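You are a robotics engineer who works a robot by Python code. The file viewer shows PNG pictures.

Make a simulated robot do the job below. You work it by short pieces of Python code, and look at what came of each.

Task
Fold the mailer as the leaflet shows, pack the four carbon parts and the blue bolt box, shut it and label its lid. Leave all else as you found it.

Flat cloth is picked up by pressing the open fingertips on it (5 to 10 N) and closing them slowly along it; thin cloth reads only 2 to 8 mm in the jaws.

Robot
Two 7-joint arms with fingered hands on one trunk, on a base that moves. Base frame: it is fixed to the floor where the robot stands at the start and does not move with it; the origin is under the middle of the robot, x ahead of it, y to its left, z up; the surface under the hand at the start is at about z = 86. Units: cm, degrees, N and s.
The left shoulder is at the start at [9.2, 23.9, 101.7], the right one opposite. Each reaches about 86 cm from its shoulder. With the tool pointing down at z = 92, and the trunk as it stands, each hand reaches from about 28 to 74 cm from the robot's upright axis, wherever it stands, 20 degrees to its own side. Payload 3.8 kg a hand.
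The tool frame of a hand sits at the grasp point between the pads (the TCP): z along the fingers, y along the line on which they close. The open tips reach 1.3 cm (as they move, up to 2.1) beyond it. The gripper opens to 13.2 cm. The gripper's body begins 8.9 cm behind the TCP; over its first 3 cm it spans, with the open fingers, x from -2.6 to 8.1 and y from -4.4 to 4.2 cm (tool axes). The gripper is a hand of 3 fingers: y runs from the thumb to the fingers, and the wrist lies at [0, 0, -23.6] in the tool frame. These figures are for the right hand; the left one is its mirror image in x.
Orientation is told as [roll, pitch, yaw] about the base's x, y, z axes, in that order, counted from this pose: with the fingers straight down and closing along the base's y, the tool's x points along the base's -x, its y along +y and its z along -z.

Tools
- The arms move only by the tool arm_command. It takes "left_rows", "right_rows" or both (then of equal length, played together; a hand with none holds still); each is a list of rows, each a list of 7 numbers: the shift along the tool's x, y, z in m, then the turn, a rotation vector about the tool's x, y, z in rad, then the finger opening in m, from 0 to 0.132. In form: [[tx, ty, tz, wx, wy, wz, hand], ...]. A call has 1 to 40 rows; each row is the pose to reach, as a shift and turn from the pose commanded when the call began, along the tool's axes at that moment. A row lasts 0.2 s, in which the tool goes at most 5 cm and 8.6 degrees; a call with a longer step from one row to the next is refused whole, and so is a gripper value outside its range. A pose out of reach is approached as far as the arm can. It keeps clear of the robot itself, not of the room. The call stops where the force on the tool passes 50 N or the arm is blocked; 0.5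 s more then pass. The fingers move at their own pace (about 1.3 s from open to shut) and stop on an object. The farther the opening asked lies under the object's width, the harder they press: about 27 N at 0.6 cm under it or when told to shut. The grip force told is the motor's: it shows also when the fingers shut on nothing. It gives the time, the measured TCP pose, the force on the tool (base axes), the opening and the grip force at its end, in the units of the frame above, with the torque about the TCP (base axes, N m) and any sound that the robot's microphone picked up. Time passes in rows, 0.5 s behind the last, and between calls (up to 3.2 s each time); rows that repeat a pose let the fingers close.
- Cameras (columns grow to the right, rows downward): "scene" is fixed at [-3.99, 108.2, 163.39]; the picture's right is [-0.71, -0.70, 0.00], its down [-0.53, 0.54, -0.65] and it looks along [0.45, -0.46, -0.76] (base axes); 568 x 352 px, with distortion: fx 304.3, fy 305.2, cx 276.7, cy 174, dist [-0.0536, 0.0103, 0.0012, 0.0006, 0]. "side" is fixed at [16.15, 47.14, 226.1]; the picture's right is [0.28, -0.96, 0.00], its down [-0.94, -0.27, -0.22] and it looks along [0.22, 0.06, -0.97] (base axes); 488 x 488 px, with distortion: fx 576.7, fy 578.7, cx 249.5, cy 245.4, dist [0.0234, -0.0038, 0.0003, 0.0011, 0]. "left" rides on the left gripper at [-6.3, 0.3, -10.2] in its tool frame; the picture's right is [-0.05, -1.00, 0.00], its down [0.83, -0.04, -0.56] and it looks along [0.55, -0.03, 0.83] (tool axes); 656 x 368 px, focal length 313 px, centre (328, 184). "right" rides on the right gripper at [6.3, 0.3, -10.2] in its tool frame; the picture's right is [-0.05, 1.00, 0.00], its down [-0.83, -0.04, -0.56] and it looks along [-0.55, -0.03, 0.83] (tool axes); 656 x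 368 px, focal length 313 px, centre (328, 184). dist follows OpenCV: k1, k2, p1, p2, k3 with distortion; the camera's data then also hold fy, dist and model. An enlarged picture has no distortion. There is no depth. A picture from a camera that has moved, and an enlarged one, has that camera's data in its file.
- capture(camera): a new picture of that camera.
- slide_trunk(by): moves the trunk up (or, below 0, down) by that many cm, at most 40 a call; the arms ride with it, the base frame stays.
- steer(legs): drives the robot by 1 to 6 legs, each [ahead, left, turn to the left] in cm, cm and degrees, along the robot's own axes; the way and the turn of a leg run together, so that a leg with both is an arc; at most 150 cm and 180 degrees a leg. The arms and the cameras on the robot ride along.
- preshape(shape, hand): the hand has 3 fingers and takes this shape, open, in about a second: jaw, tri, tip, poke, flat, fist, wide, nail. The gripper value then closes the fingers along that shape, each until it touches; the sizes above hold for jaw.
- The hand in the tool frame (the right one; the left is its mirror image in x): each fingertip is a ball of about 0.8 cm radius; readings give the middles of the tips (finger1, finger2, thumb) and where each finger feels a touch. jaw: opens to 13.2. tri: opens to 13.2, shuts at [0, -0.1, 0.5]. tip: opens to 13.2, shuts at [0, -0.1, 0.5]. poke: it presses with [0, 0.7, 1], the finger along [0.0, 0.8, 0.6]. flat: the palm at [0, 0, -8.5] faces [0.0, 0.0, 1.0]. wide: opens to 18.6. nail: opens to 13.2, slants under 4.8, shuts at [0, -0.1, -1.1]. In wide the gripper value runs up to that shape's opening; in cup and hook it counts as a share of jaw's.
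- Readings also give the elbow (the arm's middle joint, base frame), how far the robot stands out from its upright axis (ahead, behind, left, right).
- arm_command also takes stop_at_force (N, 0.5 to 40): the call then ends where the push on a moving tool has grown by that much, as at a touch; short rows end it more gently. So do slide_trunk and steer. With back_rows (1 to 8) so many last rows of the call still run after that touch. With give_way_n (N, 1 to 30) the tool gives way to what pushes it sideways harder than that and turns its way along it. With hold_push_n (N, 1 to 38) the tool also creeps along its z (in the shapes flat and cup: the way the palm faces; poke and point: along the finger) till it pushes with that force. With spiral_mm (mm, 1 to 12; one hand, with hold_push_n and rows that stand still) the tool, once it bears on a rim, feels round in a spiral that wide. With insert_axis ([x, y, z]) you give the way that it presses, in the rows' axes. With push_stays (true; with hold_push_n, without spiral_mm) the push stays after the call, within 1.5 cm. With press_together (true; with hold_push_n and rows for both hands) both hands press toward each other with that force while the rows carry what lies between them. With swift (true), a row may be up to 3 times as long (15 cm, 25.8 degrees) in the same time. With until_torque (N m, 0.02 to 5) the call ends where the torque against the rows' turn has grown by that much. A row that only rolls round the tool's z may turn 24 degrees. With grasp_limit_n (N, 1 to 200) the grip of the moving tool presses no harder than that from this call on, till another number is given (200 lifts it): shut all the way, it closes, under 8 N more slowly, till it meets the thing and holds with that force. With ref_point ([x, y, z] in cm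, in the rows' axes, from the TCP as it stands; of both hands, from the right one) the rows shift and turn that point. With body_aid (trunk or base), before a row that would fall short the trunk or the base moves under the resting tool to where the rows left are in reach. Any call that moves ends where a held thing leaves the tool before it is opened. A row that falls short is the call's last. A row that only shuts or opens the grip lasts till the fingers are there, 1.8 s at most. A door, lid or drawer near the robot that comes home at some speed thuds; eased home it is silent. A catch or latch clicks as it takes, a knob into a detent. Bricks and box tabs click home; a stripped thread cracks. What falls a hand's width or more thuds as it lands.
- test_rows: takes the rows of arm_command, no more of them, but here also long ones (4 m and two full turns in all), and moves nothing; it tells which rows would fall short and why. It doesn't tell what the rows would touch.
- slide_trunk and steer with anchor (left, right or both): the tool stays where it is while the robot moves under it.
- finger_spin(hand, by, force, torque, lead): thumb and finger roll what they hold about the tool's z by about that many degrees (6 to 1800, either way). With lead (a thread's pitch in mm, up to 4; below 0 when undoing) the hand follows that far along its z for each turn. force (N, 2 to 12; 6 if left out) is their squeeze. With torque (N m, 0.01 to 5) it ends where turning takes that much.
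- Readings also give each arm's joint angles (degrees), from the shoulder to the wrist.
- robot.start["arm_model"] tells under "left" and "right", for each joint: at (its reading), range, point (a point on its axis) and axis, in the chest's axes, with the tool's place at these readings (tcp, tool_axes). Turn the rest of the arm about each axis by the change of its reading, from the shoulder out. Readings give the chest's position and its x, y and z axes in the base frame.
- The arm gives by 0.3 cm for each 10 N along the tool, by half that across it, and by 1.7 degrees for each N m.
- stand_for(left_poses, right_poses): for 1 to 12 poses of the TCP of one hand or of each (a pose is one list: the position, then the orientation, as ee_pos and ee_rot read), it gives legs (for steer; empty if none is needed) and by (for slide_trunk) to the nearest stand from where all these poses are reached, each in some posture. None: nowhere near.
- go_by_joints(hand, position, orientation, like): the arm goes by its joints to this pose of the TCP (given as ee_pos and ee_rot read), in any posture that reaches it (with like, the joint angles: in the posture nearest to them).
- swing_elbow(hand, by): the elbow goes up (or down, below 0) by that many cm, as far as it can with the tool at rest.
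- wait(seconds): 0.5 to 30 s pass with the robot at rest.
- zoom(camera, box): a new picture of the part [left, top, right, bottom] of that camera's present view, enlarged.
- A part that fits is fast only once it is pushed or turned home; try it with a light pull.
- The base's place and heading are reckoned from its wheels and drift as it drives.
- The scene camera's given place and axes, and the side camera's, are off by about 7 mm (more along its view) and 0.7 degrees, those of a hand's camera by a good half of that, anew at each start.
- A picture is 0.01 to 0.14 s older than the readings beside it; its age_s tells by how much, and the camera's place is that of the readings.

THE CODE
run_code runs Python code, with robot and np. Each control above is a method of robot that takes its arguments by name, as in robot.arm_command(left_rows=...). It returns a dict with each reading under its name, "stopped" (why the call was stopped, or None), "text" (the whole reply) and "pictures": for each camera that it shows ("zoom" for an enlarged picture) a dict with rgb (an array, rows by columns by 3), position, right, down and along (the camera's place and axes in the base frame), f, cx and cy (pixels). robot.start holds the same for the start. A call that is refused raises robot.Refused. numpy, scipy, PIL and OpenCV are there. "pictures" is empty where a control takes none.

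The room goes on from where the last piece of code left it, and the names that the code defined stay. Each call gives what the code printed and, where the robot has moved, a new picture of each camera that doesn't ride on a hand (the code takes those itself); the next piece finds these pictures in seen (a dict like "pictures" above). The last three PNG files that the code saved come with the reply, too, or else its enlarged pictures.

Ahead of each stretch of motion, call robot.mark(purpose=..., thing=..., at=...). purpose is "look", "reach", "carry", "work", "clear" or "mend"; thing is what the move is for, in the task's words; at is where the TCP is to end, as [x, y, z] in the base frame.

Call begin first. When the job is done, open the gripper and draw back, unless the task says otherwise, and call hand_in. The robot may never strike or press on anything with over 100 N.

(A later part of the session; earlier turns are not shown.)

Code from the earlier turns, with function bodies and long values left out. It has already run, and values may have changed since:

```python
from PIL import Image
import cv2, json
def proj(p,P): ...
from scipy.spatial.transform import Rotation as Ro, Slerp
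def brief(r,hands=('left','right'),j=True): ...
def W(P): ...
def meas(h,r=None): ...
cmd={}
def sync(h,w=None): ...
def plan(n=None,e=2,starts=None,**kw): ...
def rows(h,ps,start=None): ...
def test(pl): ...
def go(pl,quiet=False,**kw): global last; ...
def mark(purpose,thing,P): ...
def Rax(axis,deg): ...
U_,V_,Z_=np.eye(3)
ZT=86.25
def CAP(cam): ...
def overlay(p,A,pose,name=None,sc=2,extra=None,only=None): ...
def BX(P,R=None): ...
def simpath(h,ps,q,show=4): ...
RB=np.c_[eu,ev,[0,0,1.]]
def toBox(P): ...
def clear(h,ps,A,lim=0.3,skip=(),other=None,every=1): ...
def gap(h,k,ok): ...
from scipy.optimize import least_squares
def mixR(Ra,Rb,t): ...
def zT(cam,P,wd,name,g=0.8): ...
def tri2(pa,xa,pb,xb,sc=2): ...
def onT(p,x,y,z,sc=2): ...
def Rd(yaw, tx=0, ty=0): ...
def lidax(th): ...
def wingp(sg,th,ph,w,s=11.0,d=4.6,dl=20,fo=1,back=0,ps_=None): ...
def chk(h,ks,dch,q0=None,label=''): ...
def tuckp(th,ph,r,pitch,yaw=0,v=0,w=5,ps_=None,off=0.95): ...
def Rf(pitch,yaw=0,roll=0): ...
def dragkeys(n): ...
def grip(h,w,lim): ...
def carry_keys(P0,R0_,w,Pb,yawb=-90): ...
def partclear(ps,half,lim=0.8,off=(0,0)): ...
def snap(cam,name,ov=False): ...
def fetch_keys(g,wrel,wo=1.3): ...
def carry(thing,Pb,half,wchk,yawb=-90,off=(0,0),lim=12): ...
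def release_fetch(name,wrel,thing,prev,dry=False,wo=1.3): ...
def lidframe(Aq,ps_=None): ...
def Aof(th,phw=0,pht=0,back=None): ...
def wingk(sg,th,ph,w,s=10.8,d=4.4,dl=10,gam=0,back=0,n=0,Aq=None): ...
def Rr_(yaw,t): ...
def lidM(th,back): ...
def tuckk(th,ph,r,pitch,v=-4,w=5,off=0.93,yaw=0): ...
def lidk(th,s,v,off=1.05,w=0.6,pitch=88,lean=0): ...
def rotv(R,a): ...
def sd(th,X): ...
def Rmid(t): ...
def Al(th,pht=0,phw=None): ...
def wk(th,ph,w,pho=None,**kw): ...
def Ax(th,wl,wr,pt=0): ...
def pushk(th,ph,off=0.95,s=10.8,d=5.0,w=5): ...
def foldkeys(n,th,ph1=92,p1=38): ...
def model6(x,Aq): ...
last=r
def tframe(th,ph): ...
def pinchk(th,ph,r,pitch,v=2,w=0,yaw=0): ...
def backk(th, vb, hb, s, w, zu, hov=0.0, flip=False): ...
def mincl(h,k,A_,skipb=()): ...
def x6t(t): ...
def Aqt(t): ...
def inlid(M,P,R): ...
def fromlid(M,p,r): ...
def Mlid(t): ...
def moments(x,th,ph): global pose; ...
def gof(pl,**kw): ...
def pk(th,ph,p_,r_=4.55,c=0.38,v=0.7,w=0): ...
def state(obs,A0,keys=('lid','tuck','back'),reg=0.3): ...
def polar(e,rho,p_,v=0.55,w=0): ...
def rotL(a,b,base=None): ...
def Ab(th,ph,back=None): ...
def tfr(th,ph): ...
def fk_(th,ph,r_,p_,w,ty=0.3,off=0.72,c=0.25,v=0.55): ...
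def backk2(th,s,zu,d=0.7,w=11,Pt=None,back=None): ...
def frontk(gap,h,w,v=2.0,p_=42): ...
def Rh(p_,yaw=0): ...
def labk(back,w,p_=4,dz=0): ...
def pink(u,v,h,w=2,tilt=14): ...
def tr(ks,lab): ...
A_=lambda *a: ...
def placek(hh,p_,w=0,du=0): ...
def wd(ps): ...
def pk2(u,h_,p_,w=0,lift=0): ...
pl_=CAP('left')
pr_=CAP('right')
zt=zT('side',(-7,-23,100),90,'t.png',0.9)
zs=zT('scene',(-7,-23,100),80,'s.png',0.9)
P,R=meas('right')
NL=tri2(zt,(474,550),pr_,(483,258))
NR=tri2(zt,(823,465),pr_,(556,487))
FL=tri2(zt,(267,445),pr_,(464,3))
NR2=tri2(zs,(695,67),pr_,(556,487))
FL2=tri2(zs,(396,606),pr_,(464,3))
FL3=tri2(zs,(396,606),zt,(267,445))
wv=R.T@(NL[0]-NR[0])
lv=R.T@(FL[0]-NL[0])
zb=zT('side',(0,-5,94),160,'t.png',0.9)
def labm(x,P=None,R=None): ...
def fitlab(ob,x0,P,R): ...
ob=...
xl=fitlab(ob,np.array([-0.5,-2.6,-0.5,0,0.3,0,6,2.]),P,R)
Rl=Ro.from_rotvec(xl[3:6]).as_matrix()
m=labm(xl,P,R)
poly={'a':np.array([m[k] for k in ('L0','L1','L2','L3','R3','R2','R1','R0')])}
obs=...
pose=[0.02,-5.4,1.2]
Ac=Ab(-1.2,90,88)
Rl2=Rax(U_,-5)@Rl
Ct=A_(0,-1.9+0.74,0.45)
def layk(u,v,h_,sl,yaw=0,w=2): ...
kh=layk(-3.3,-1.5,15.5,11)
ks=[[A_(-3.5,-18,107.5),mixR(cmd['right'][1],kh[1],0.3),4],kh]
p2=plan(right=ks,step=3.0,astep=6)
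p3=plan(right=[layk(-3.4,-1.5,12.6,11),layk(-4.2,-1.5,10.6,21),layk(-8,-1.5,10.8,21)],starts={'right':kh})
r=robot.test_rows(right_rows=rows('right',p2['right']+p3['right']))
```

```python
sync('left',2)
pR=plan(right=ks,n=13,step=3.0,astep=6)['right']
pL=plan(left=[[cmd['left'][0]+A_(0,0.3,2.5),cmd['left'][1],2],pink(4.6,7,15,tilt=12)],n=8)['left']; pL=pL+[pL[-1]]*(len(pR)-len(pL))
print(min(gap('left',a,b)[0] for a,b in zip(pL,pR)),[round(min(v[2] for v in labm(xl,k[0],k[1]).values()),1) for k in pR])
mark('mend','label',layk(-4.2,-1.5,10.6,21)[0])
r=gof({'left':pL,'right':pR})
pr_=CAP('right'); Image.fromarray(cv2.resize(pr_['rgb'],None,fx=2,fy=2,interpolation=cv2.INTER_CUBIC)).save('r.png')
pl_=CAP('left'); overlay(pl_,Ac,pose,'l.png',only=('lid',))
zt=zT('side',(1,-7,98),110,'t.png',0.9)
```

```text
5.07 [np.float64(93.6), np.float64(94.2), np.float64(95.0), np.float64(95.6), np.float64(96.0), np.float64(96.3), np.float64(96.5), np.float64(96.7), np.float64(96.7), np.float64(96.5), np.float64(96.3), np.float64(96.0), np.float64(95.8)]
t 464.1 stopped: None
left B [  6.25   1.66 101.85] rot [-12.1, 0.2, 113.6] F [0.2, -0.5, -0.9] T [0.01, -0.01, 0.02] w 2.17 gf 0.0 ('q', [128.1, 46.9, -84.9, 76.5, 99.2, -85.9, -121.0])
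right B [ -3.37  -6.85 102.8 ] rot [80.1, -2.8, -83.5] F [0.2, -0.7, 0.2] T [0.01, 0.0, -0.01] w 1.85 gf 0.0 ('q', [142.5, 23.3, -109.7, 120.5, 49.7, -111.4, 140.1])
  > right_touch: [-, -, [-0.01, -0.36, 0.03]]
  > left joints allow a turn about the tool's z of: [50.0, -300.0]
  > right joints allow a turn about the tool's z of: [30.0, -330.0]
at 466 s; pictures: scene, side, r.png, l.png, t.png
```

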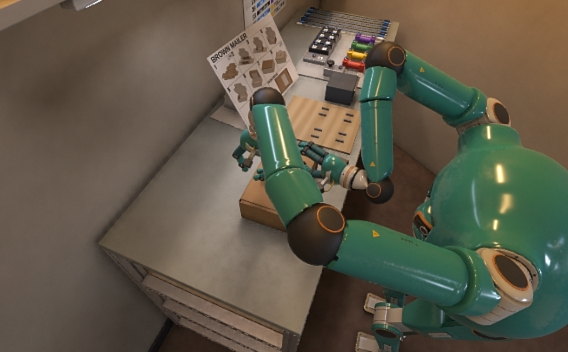

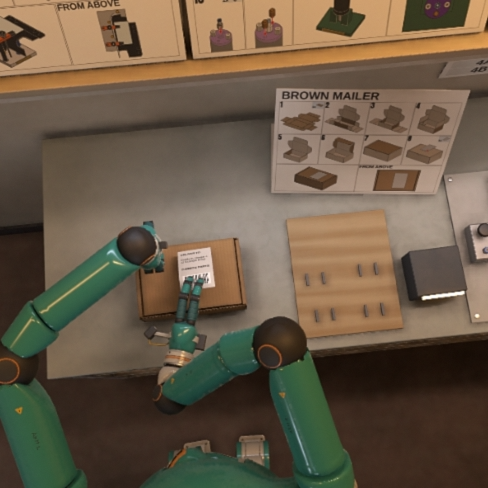

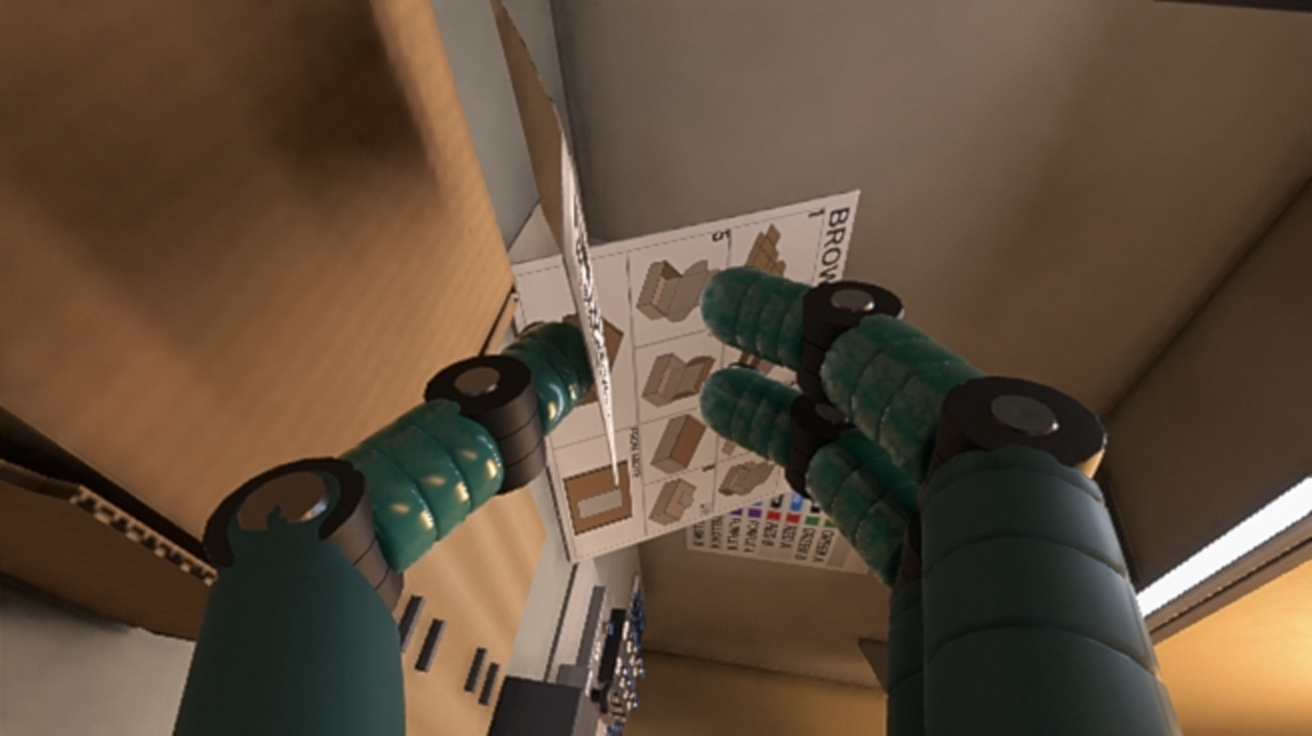

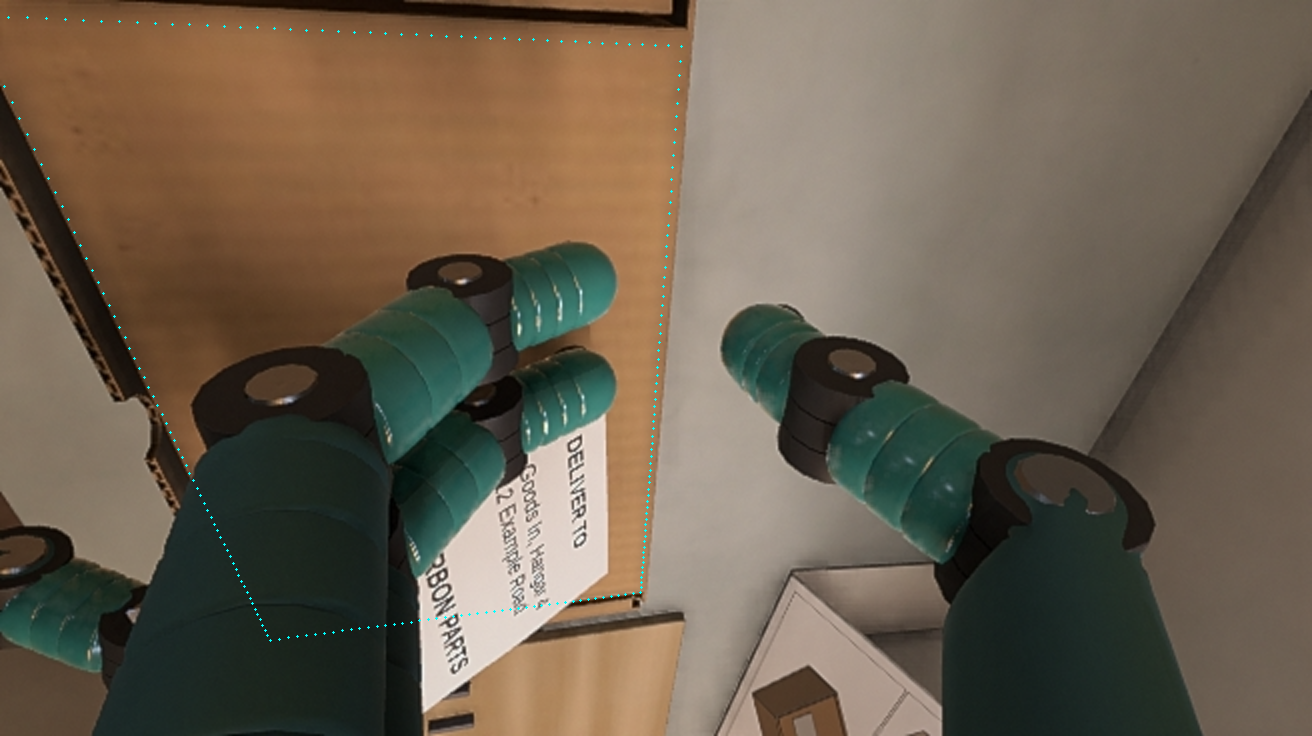

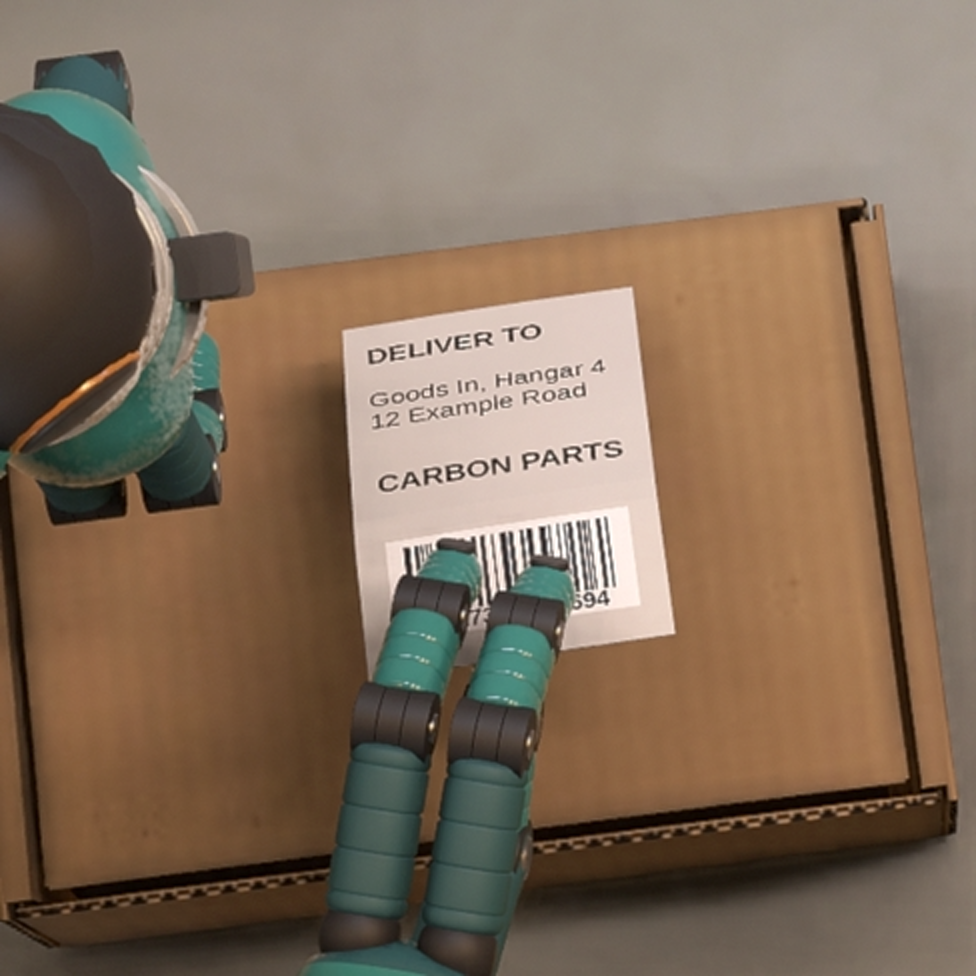

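```python
P,R=meas('right')
ob=[(pr_,'L0',562,255),(pr_,'R0',616,487),(pr_,'L1',561,140),(zt,'L3',343,330),(zt,'R3',633,288),(zt,'R0',676,633),(pl_,'R3',607,573)]
xl2=fitlab(ob,np.array([-0.7,-1.1,0.1,0,0.3,0,15,6.]),P,R); m=labm(xl2,P,R)
for k in ('L3','R3','L2','L1','L0','R0'): print(k,toBox(m[k]).round(2))
print('tri FR',toBox(tri2(zt,(633,288),pl_,(607,573))[0]).round(2))
for n_,xy,h_ in (('hingeR',(838,204),7.9),('creaseR',(906,780),7.5),('creaseL',(48,887),7.5),('hinge mid',(255,270),7.9),('outer back R',(882,204),7.9),('outer front R',(953,797),7.9),('outer front L',(0,915),7.9)): print(n_,toBox(onT(zt,*xy,ZT+h_)).round(2))
print('L cam hinge',toBox(onT(pl_,642,595,ZT+7.9)).round(2),toBox(onT(pl_,693,27,ZT+7.9)).round(2))
print('thumb',toBox(P+R@np.array(last['right_fingertips'][2])).round(2),'C',toBox(P+R@Ct).round(2))
```

```text
[-0.75 -1.01 -0.15  0.07  0.32 -0.04 12.45 13.11] [0.19 0.2  0.15 0.06 0.07 0.14 0.09]
L3 [ 5.89  1.88 10.42]
R3 [ 6.07 -5.68 10.56]
L2 [ 2.99  1.85 12.87]
L1 [-0.38  1.81 14.59]
L0 [-4.05  1.74 15.55]
R0 [-3.87 -5.82 15.69]
tri FR [ 6.02 -5.64 10.68]
hingeR [  8.24 -11.16   7.9 ]
creaseR [ -7.14 -11.1    7.5 ]
creaseL [-7.16 11.2   7.5 ]
hinge mid [8.36 4.34 7.9 ]
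outer back R [  8.09 -12.32   7.9 ]
outer front R [ -7.79 -12.26   7.9 ]
outer front L [-7.77 12.42  7.9 ]
L cam hinge [  8.17 -11.16   7.9 ] [ 8.34 11.61  7.9 ]
thumb [-3.52 -1.32 15.44] C [-3.21 -1.51 15.33]
at 466 s; pictures: none, as the robot has not moved
```

```python
print('t',last['t'])
sync('right',2); P0,R0r,_=cmd['right']; vb_=lidframe(Ac)[3]
def lk2(u,h_,dsl,v=-1.36,w=2):
    R=Rax(vb_,dsl)@Rax(Z_,-1.1)@R0r
    return [BX((u,v,h_))-R@Ct,R,w]
ks=[lk2(-3.17,13.9,0),lk2(-3.17,12.7,0),lk2(-3.5,11.6,5),lk2(-3.85,10.6,10)]
pR=plan(right=ks,n=11)['right']
kLh=pink(4.1,-1.95,11.0,tilt=11)
pL=[cmd['left']]*3+plan(left=[pink(4.8,1.5,13.5,tilt=11),kLh],n=8)['left']
print([float(gap('left',a,b)[0]) for a,b in zip(pL,pR)],gap('left',pink(4.0,-1.95,8.5,tilt=11),pR[-1]))
clear('right',pR,Ac,lim=0.8)
pl={'left':pL,'right':pR}; r=test(pl)
if 'every row' in r['text']:
    mark('mend','label',pR[-1][0])
    r=gof(pl)
    pr_=CAP('right'); Image.fromarray(cv2.resize(pr_['rgb'],None,fx=2,fy=2,interpolation=cv2.INTER_CUBIC)).save('r.png')
    tgt=np.array([BX(p) for p in ((6.0,1.83,7.85),(6.0,-5.73,7.85),(-5.38,-5.73,7.6),(-5.38,1.83,7.6))])
    pl_=CAP('left'); overlay(pl_,Ac,pose,'l.png',only=('lid',),extra={'t':tgt})
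    zt=zT('side',(1,-7,96),110,'t.png',0.9); overlay(zt,None,pose,'t.png',extra={'t':tgt})
```

```text
t 464.1
[5.0, 5.01, 5.18, 5.08, 4.52, 3.74, 3.22, 2.98, 2.45, 1.96, 1.72] (np.float64(0.85), 'f1pip', 'f1tip')
right 8 [-3.8 -1.2 12.2] ['front/thdip+ 0.8']
right 9 [-3.8 -1.2 11.9] ['front/thdip+ 0.6']
right 10 [-3.8 -1.2 11.8] ['front/thdip+ 0.6']
11 rows: every row is in reach
left fingertips at the last pose, as now bent (base frame): [[39.5, 67.4, 96.7], [40.4, 65.2, 96.7], [43.2, 67.8, 97.6]]
right fingertips at the last pose, as now bent (base frame): [[33.1, 65.2, 99.6], [33.3, 62.8, 99.9], [31.9, 63.5, 96.3]]
t 468.3 stopped: None
left B [ 5.92 -7.34 97.67] rot [-10.9, 0.0, 113.6] F [-1.0, 0.6, 0.3] T [0.02, -0.01, -0.03] w 2.17 gf 0.2 ('q', [126.5, 32.0, -84.3, 65.7, 97.0, -85.0, -117.4])
right B [-3.88 -6.73 98.3 ] rot [70.4, -5.8, -83.7] F [-0.3, 0.1, 0.3] T [0.03, 0.01, -0.02] w 2.1 gf 0.0 ('q', [144.1, 21.5, -112.4, 118.5, 57.8, -101.5, 140.6])
  > right_touch: [-, -, [-0.05, -1.19, 0.49]]
  > left joints allow a turn about the tool's z of: [50.0, -290.0]
  > right joints allow a turn about the tool's z of: [40.0, -320.0]
at 468 s; pictures: scene, side, r.png, l.png, t.png
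```

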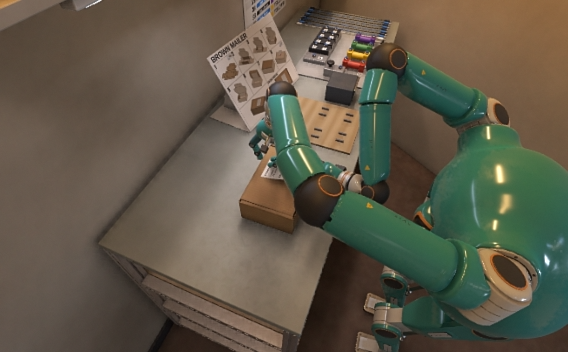

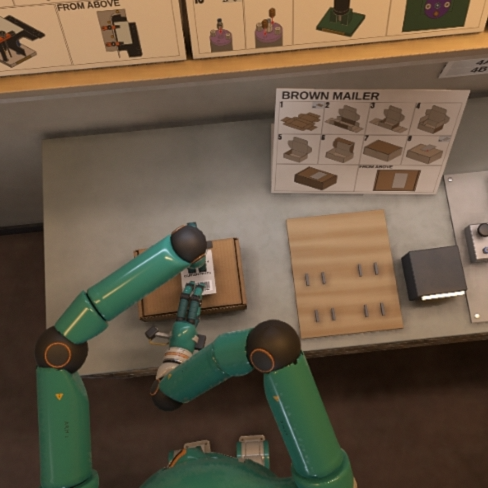

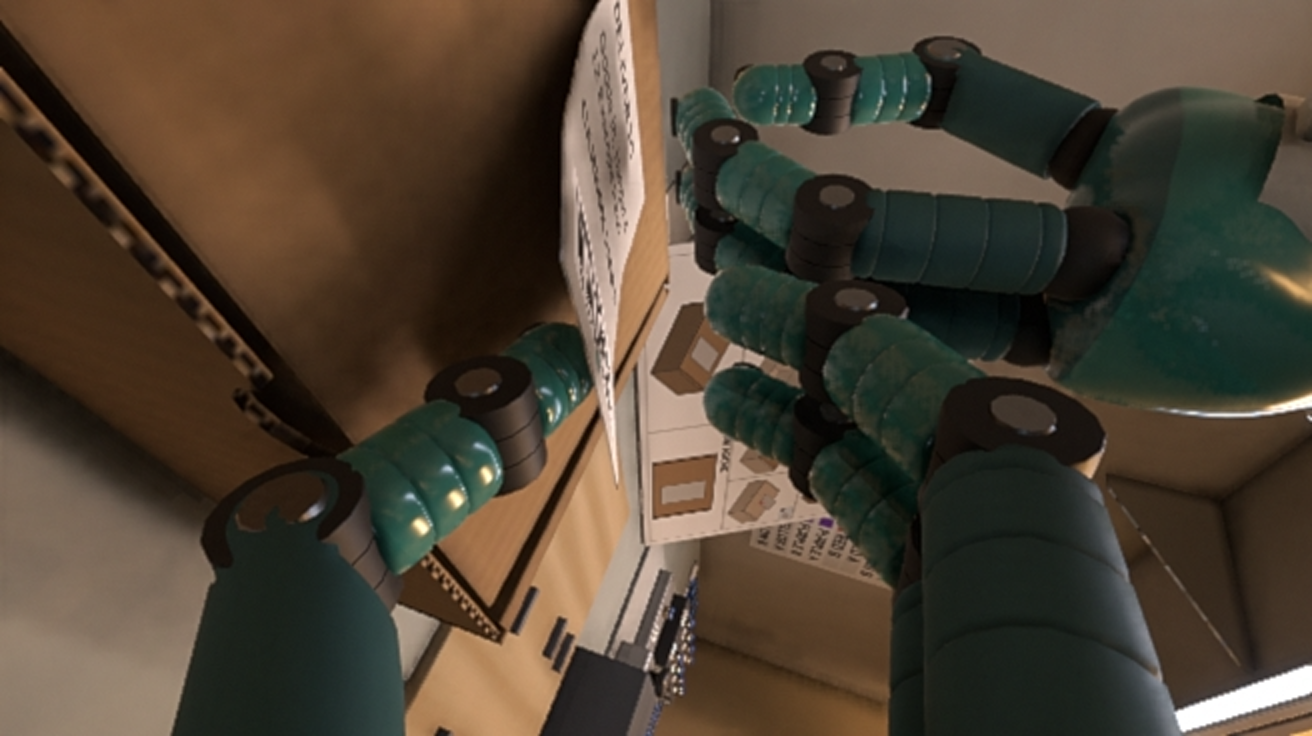

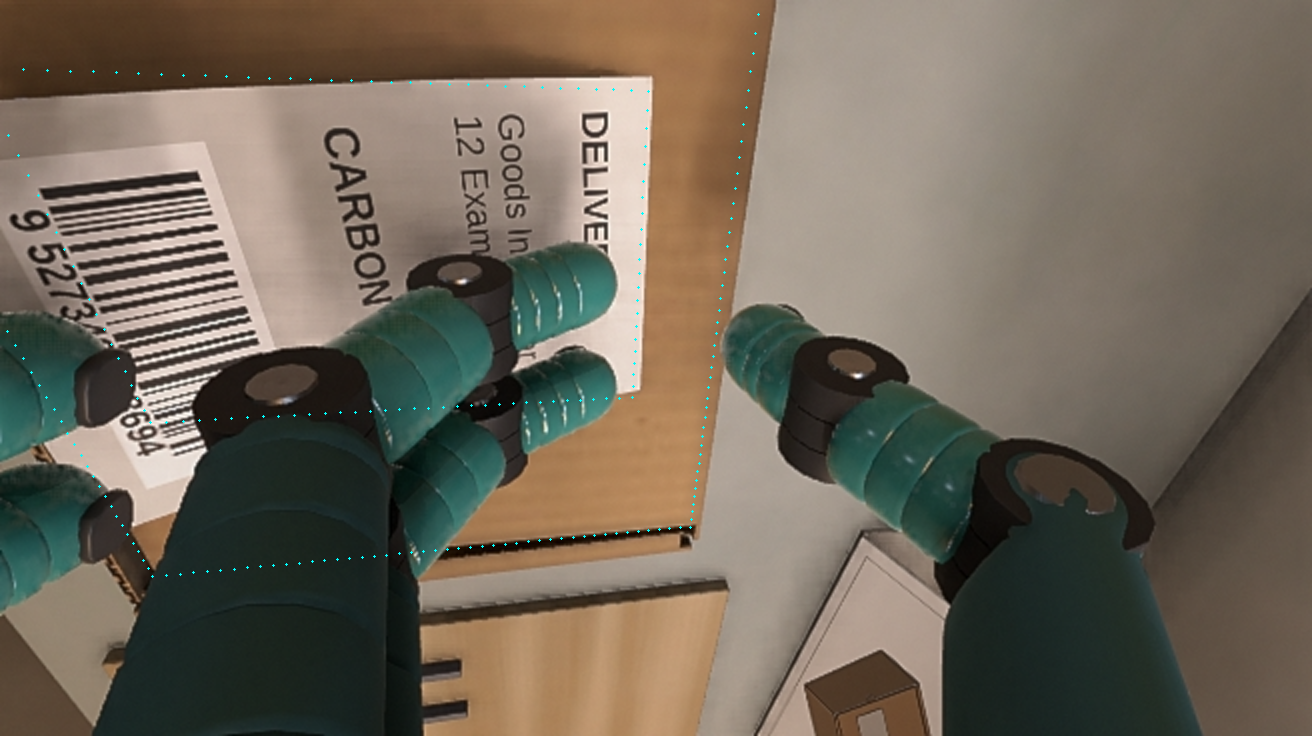

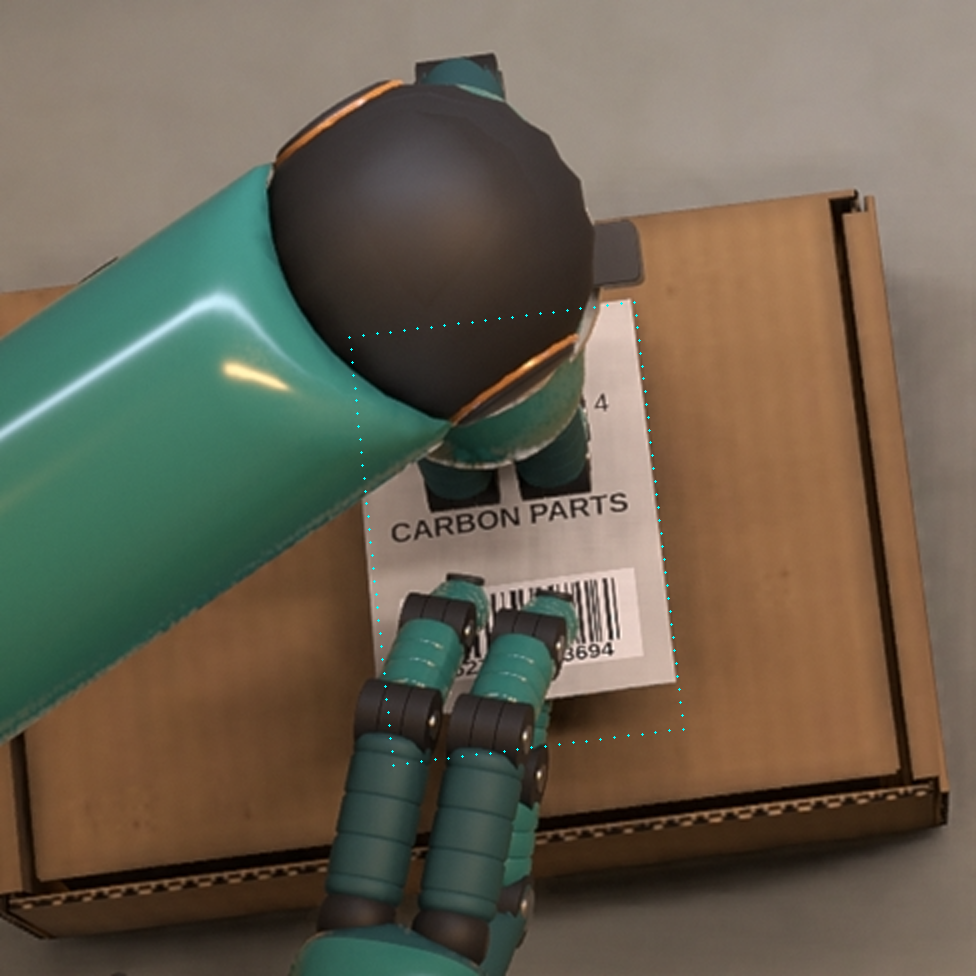

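```python
kLp=pink(3.95,-1.95,8.75,tilt=11)
mark('work','label',pink(4.0,-1.95,8.5,tilt=11)[0])
r=go(plan(left=[kLp],n=4,e=1),quiet=True)
r=go({'left':[cmd['left']]*9},hold_push_n=20,push_stays=True)
P,R=meas('left'); print([toBox(P+R@np.array(f)).round(2) for f in r['left_fingertips']],RB.T@np.array(r['left_force']))
pr_=CAP('right'); Image.fromarray(cv2.resize(pr_['rgb'],None,fx=2,fy=2,interpolation=cv2.INTER_CUBIC)).save('r.png')
pl_=CAP('left'); overlay(pl_,Ac,pose,'l.png',only=('lid',),extra={'t':tgt})
```

```text
resync left off by [ 0.19 -0.04 -0.16] 0.4
t 472.0 stopped: None
left B [ 5.87 -7.27 95.67] rot [-10.9, 0.3, 113.7] F [-1.8, 0.6, 20.0] T [-0.06, 0.31, 0.01] w 2.11 gf 0.0 ('q', [124.8, 32.0, -85.5, 66.9, 96.4, -82.6, -116.5])
right B [-3.97 -6.72 98.32] rot [70.5, -5.8, -83.9] F [0.1, 0.1, -0.2] T [-0.04, 0.01, 0.01] w 2.11 gf 0.1 ('q', [143.7, 21.2, -112.5, 118.3, 57.7, -101.4, 140.7])
  > left_mean force: [-3.54, 0.36, 18.17]
  > left_still pressing with: 20
  > left_touch: [[-1.27, 1.55, 1.41], [1.03, 1.66, 1.4], -]
  > right_mean force: [1.09, 0.39, -0.74]
  > left joints allow a turn about the tool's z of: [50.0, -290.0]
[array([ 4.25, -0.79,  8.61]), array([ 4.26, -3.28,  8.62]), array([ 7.79, -1.97,  9.33])] [-1.44  1.24 20.  ]
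at 472 s; pictures: scene, side, r.png, l.png
```

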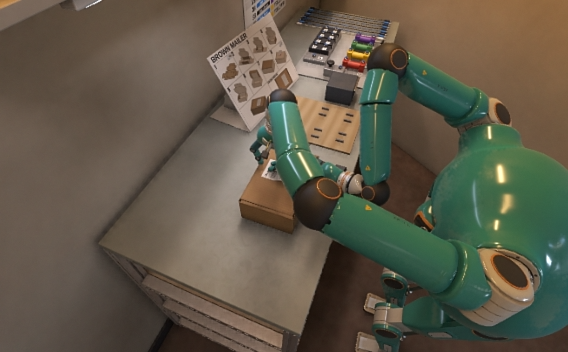

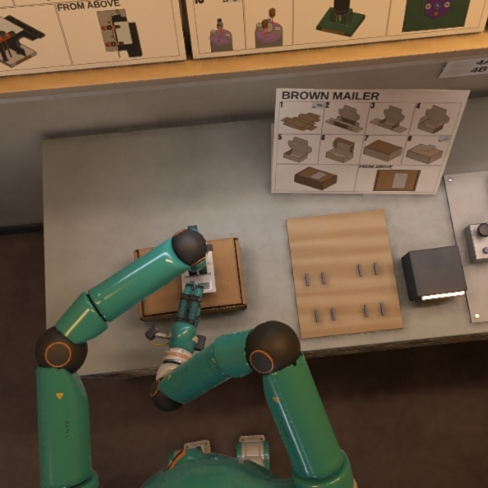

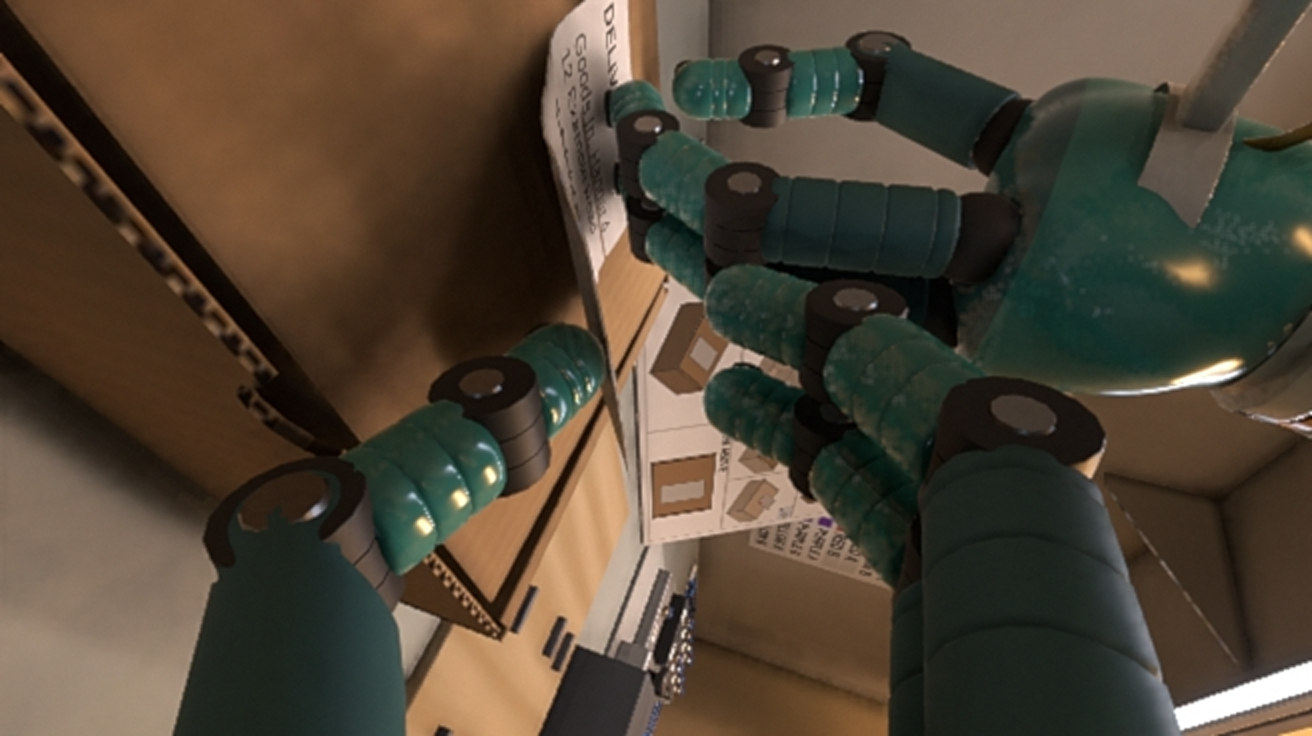

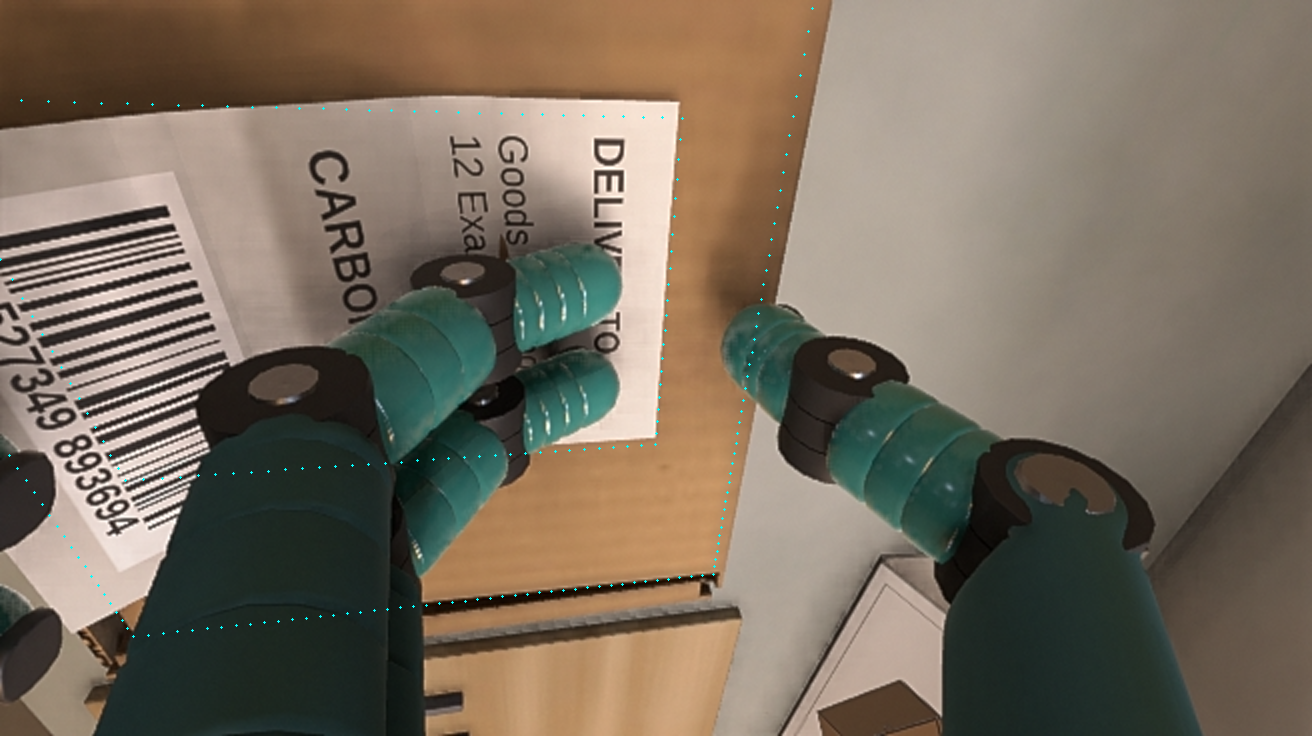

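```python
ub=Rax(Z_,pose[2])@U_
k1=[cmd['right'][0]-3.2*ub+A_(0,0,0.1),cmd['right'][1],2]
mark('clear','label',k1[0])
r=gof(plan(right=[k1],n=8),stop_at_force=12)
print(RB.T@np.array(r['right_force']),RB.T@np.array(r['left_force']))
pr_=CAP('right'); Image.fromarray(cv2.resize(pr_['rgb'],None,fx=2,fy=2,interpolation=cv2.INTER_CUBIC)).save('r.png')
pl_=CAP('left'); overlay(pl_,Ac,pose,'l.png',only=('lid',),extra={'t':tgt})
zt=zT('side',(1,-7,96),110,'t.png',0.9); overlay(zt,None,pose,'t.png',extra={'t':tgt})
```

```text
t 474.7 stopped: None
left B [ 5.97 -7.26 95.74] rot [-11.0, 0.2, 113.7] F [1.6, 1.2, 19.5] T [-0.02, 0.25, 0.02] w 2.21 gf 0.0 ('q', [125.2, 32.0, -85.4, 66.9, 96.4, -82.9, -116.4])
right B [-7.19 -6.76 98.37] rot [70.5, -5.8, -83.9] F [0.6, 0.0, -0.2] T [0.02, 0.03, 0.03] w 2.18 gf 0.0 ('q', [145.1, 19.8, -110.4, 122.7, 61.1, -105.1, 144.9])
  > left_still pressing with: 20
  > left_touch: [[-1.36, 1.72, 1.38], [1.04, 1.72, 1.43], -]
  > right joints allow a turn about the tool's z of: [30.0, -320.0]
[ 0.56 -0.23 -0.2 ] [ 1.94  0.5  19.5 ]
at 475 s; pictures: scene, side, r.png, l.png, t.png
```

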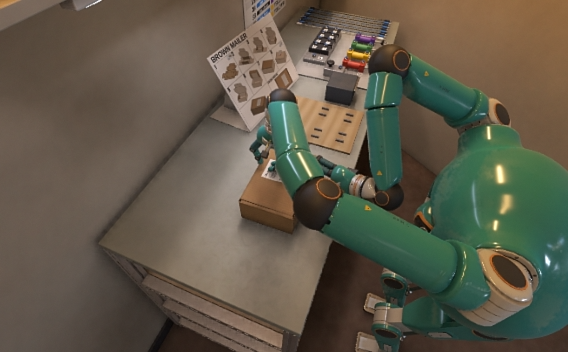

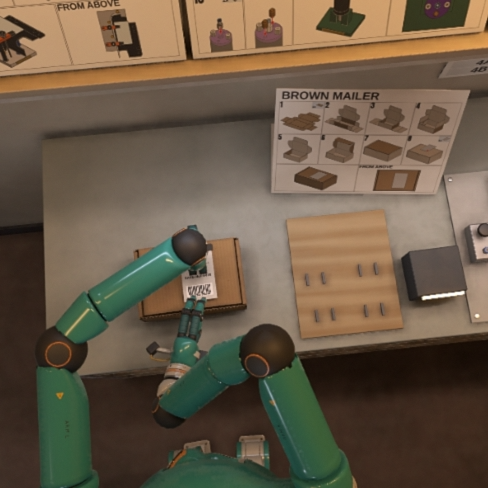

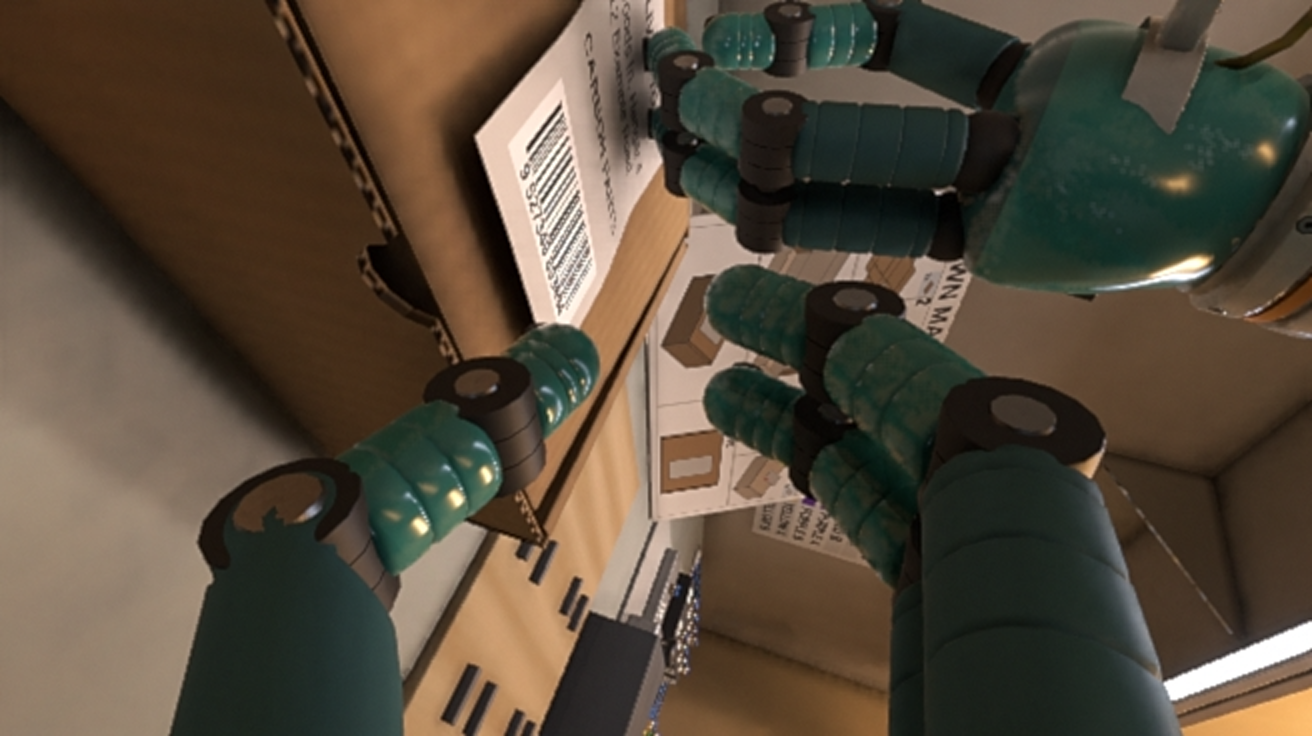

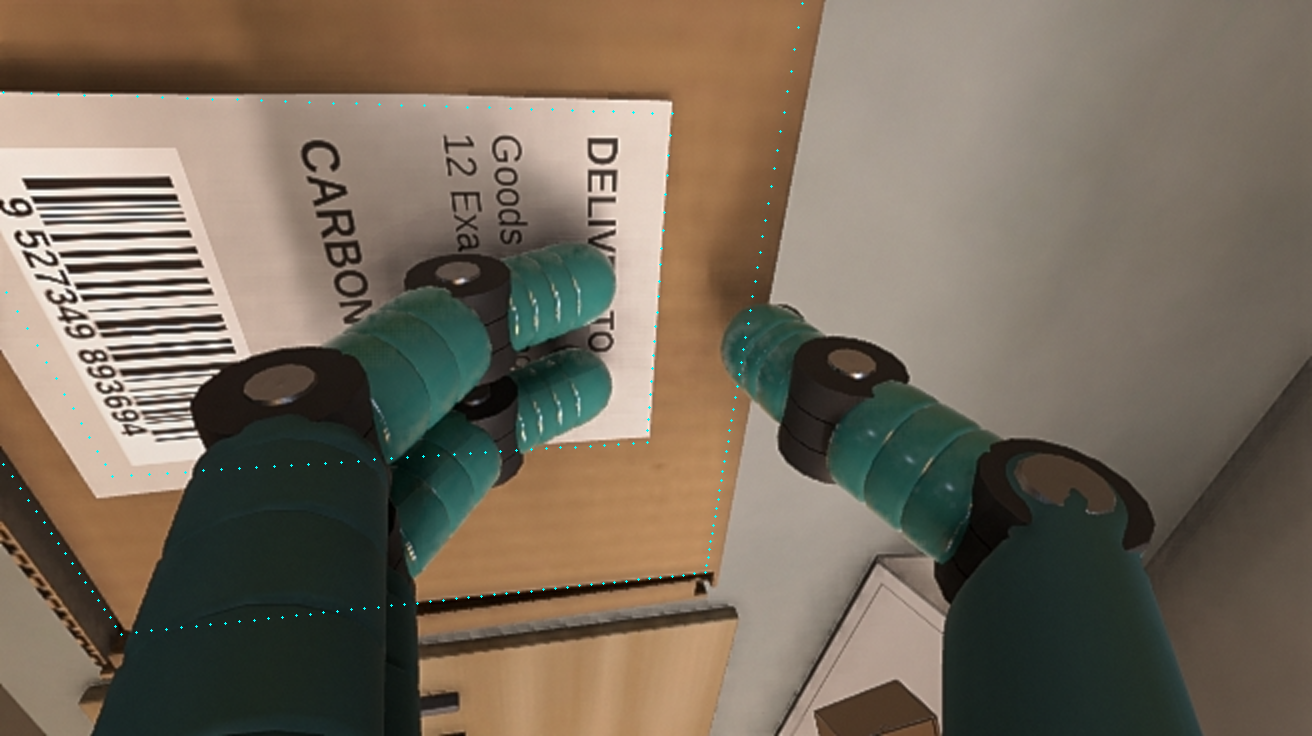

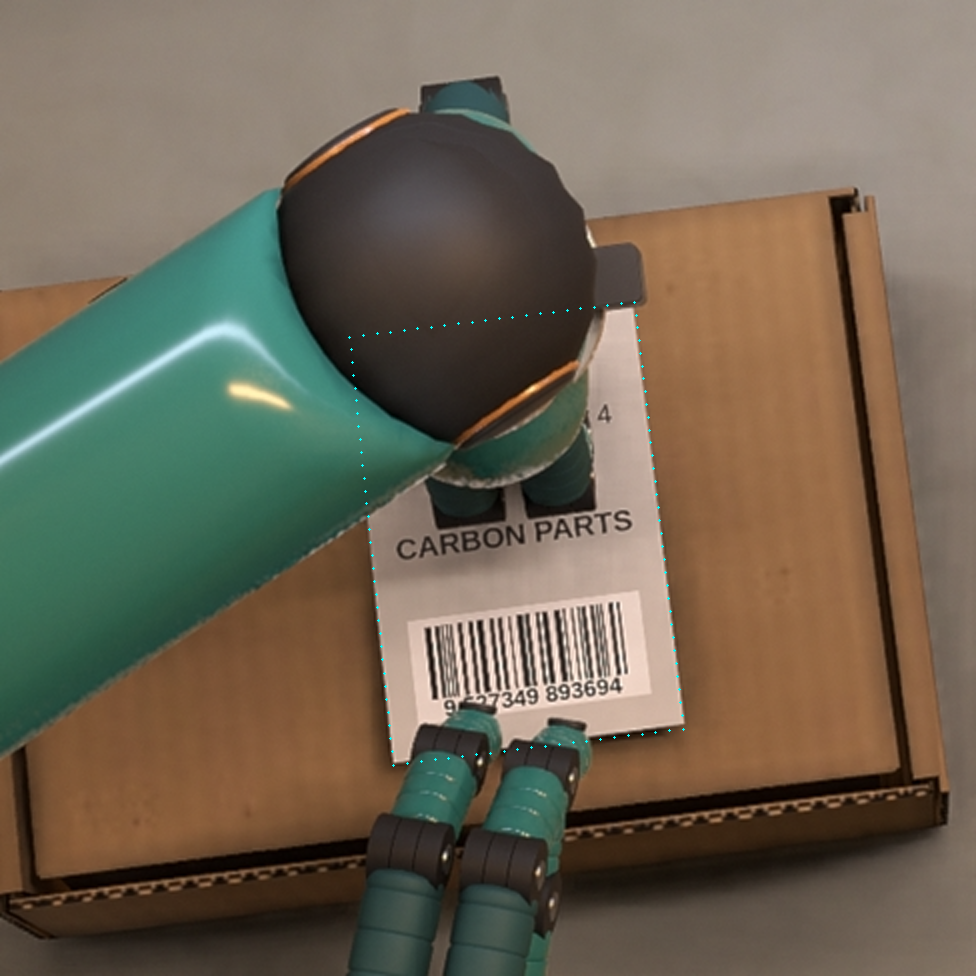

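```python
k2=[A_(-10,-9.5,102),Rh(34,-12),3.5]; k3=[A_(-7,-25,109),Rh(57,0),9]
pR=plan(right=[k2,k3],step=3.5); clear('right',pR['right'],Ac,lim=1.0,other=cmd['left']); print(round(wd(pR['right']),1))
mark('clear','label',k3[0])
r=go(pR,quiet=True); brief(r,('right',))
sync('left',2); P0,R0l,_=cmd['left']; f0=toBox(P0+R0l@A_(0,1.8,0.5)); print('fingers',f0)
def wipek(u,v): return [P0+Rax(Z_,pose[2])@A_(u-f0[0],v-f0[1],0.021*(u-f0[0])),R0l,2]
way=[(-4.9,-1.95),(-4.9,0.0),(5.1,0.0),(5.1,-3.9),(-4.9,-3.9)]
ps=[]; a=np.array(f0[:2])
for b,sp in zip(way,(0.8,1.0,1.25,1.3,1.25)):
    b=np.array(b); n=int(np.ceil(np.linalg.norm(b-a)/sp))
    ps+=[wipek(*(a+(b-a)*t)) for t in np.arange(1,n+1)/n]; a=b
ps.append(ps[-1]); print(len(ps),gap('left',ps[-1],k3))
r=test({'left':ps})
if 'every row' in r['text'] and len(ps)<=40:
    mark('work','label',ps[-1][0])
    r=go({'left':ps},hold_push_n=16)
    P,R=meas('left'); print([toBox(P+R@np.array(f)).round(2) for f in r['left_fingertips']])
    pl_=CAP('left'); overlay(pl_,Ac,pose,'l.png',only=('lid',),extra={'t':tgt})
    zt=zT('side',(1,-7,96),130,'t.png',0.9); overlay(zt,None,pose,'t.png',extra={'t':tgt})
```

```text
29.2
t 477.2 stopped: None
right B [ -7.18 -25.21 109.19] rot [33.0, -0.2, -67.7] F [0.4, -0.5, 0.2] T [0.02, -0.01, 0.03] w 8.64 gf 0.0 ('q', [150.2, 85.0, -96.7, 128.5, 92.8, -77.7, 73.9])
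  > left_still pressing with: 20
  > left_touch: [[-1.35, 1.54, 1.35], [1.15, 1.66, 1.39], -]
  > right joints allow a turn about the tool's z of: [90.0, -240.0]
fingers [ 4.18 -1.99  8.66]
34 (np.float64(3.39), 'wrist', 'cam')
34 rows: every row is in reach
left fingertips at the last pose, as now bent (base frame): [[31.9, 62.1, 93.5], [32.8, 59.9, 93.5], [35.7, 62.4, 94.3]]
  resync left off by [ 0.38 -0.26  0.28] 0.5
t 484.5 stopped: None
left B [-2.74 -9.61 95.83] rot [-11.4, 0.5, 113.6] F [7.0, 1.7, 28.8] T [-0.12, 0.37, -0.01] w 2.28 gf 0.2 ('q', [123.7, 35.5, -79.2, 88.7, 92.0, -86.6, -97.7])
right B [ -6.97 -25.15 109.19] rot [33.0, -0.2, -67.8] F [-0.4, -0.4, 0.0] T [-0.03, -0.02, 0.0] w 8.65 gf 0.1 ('q', [150.2, 84.8, -96.7, 128.4, 92.7, -77.7, 74.0])
  > left_touch: [[-1.05, 1.81, 1.35], [0.74, 1.98, 1.43], -]
  > left joints allow a turn about the tool's z of: [70.0, -270.0]
[array([-4.7 , -3.01,  8.74]), array([-4.81, -5.41,  8.53]), array([-0.88, -4.13,  9.51])]
at 484 s; pictures: scene, side, l.png, t.png
```

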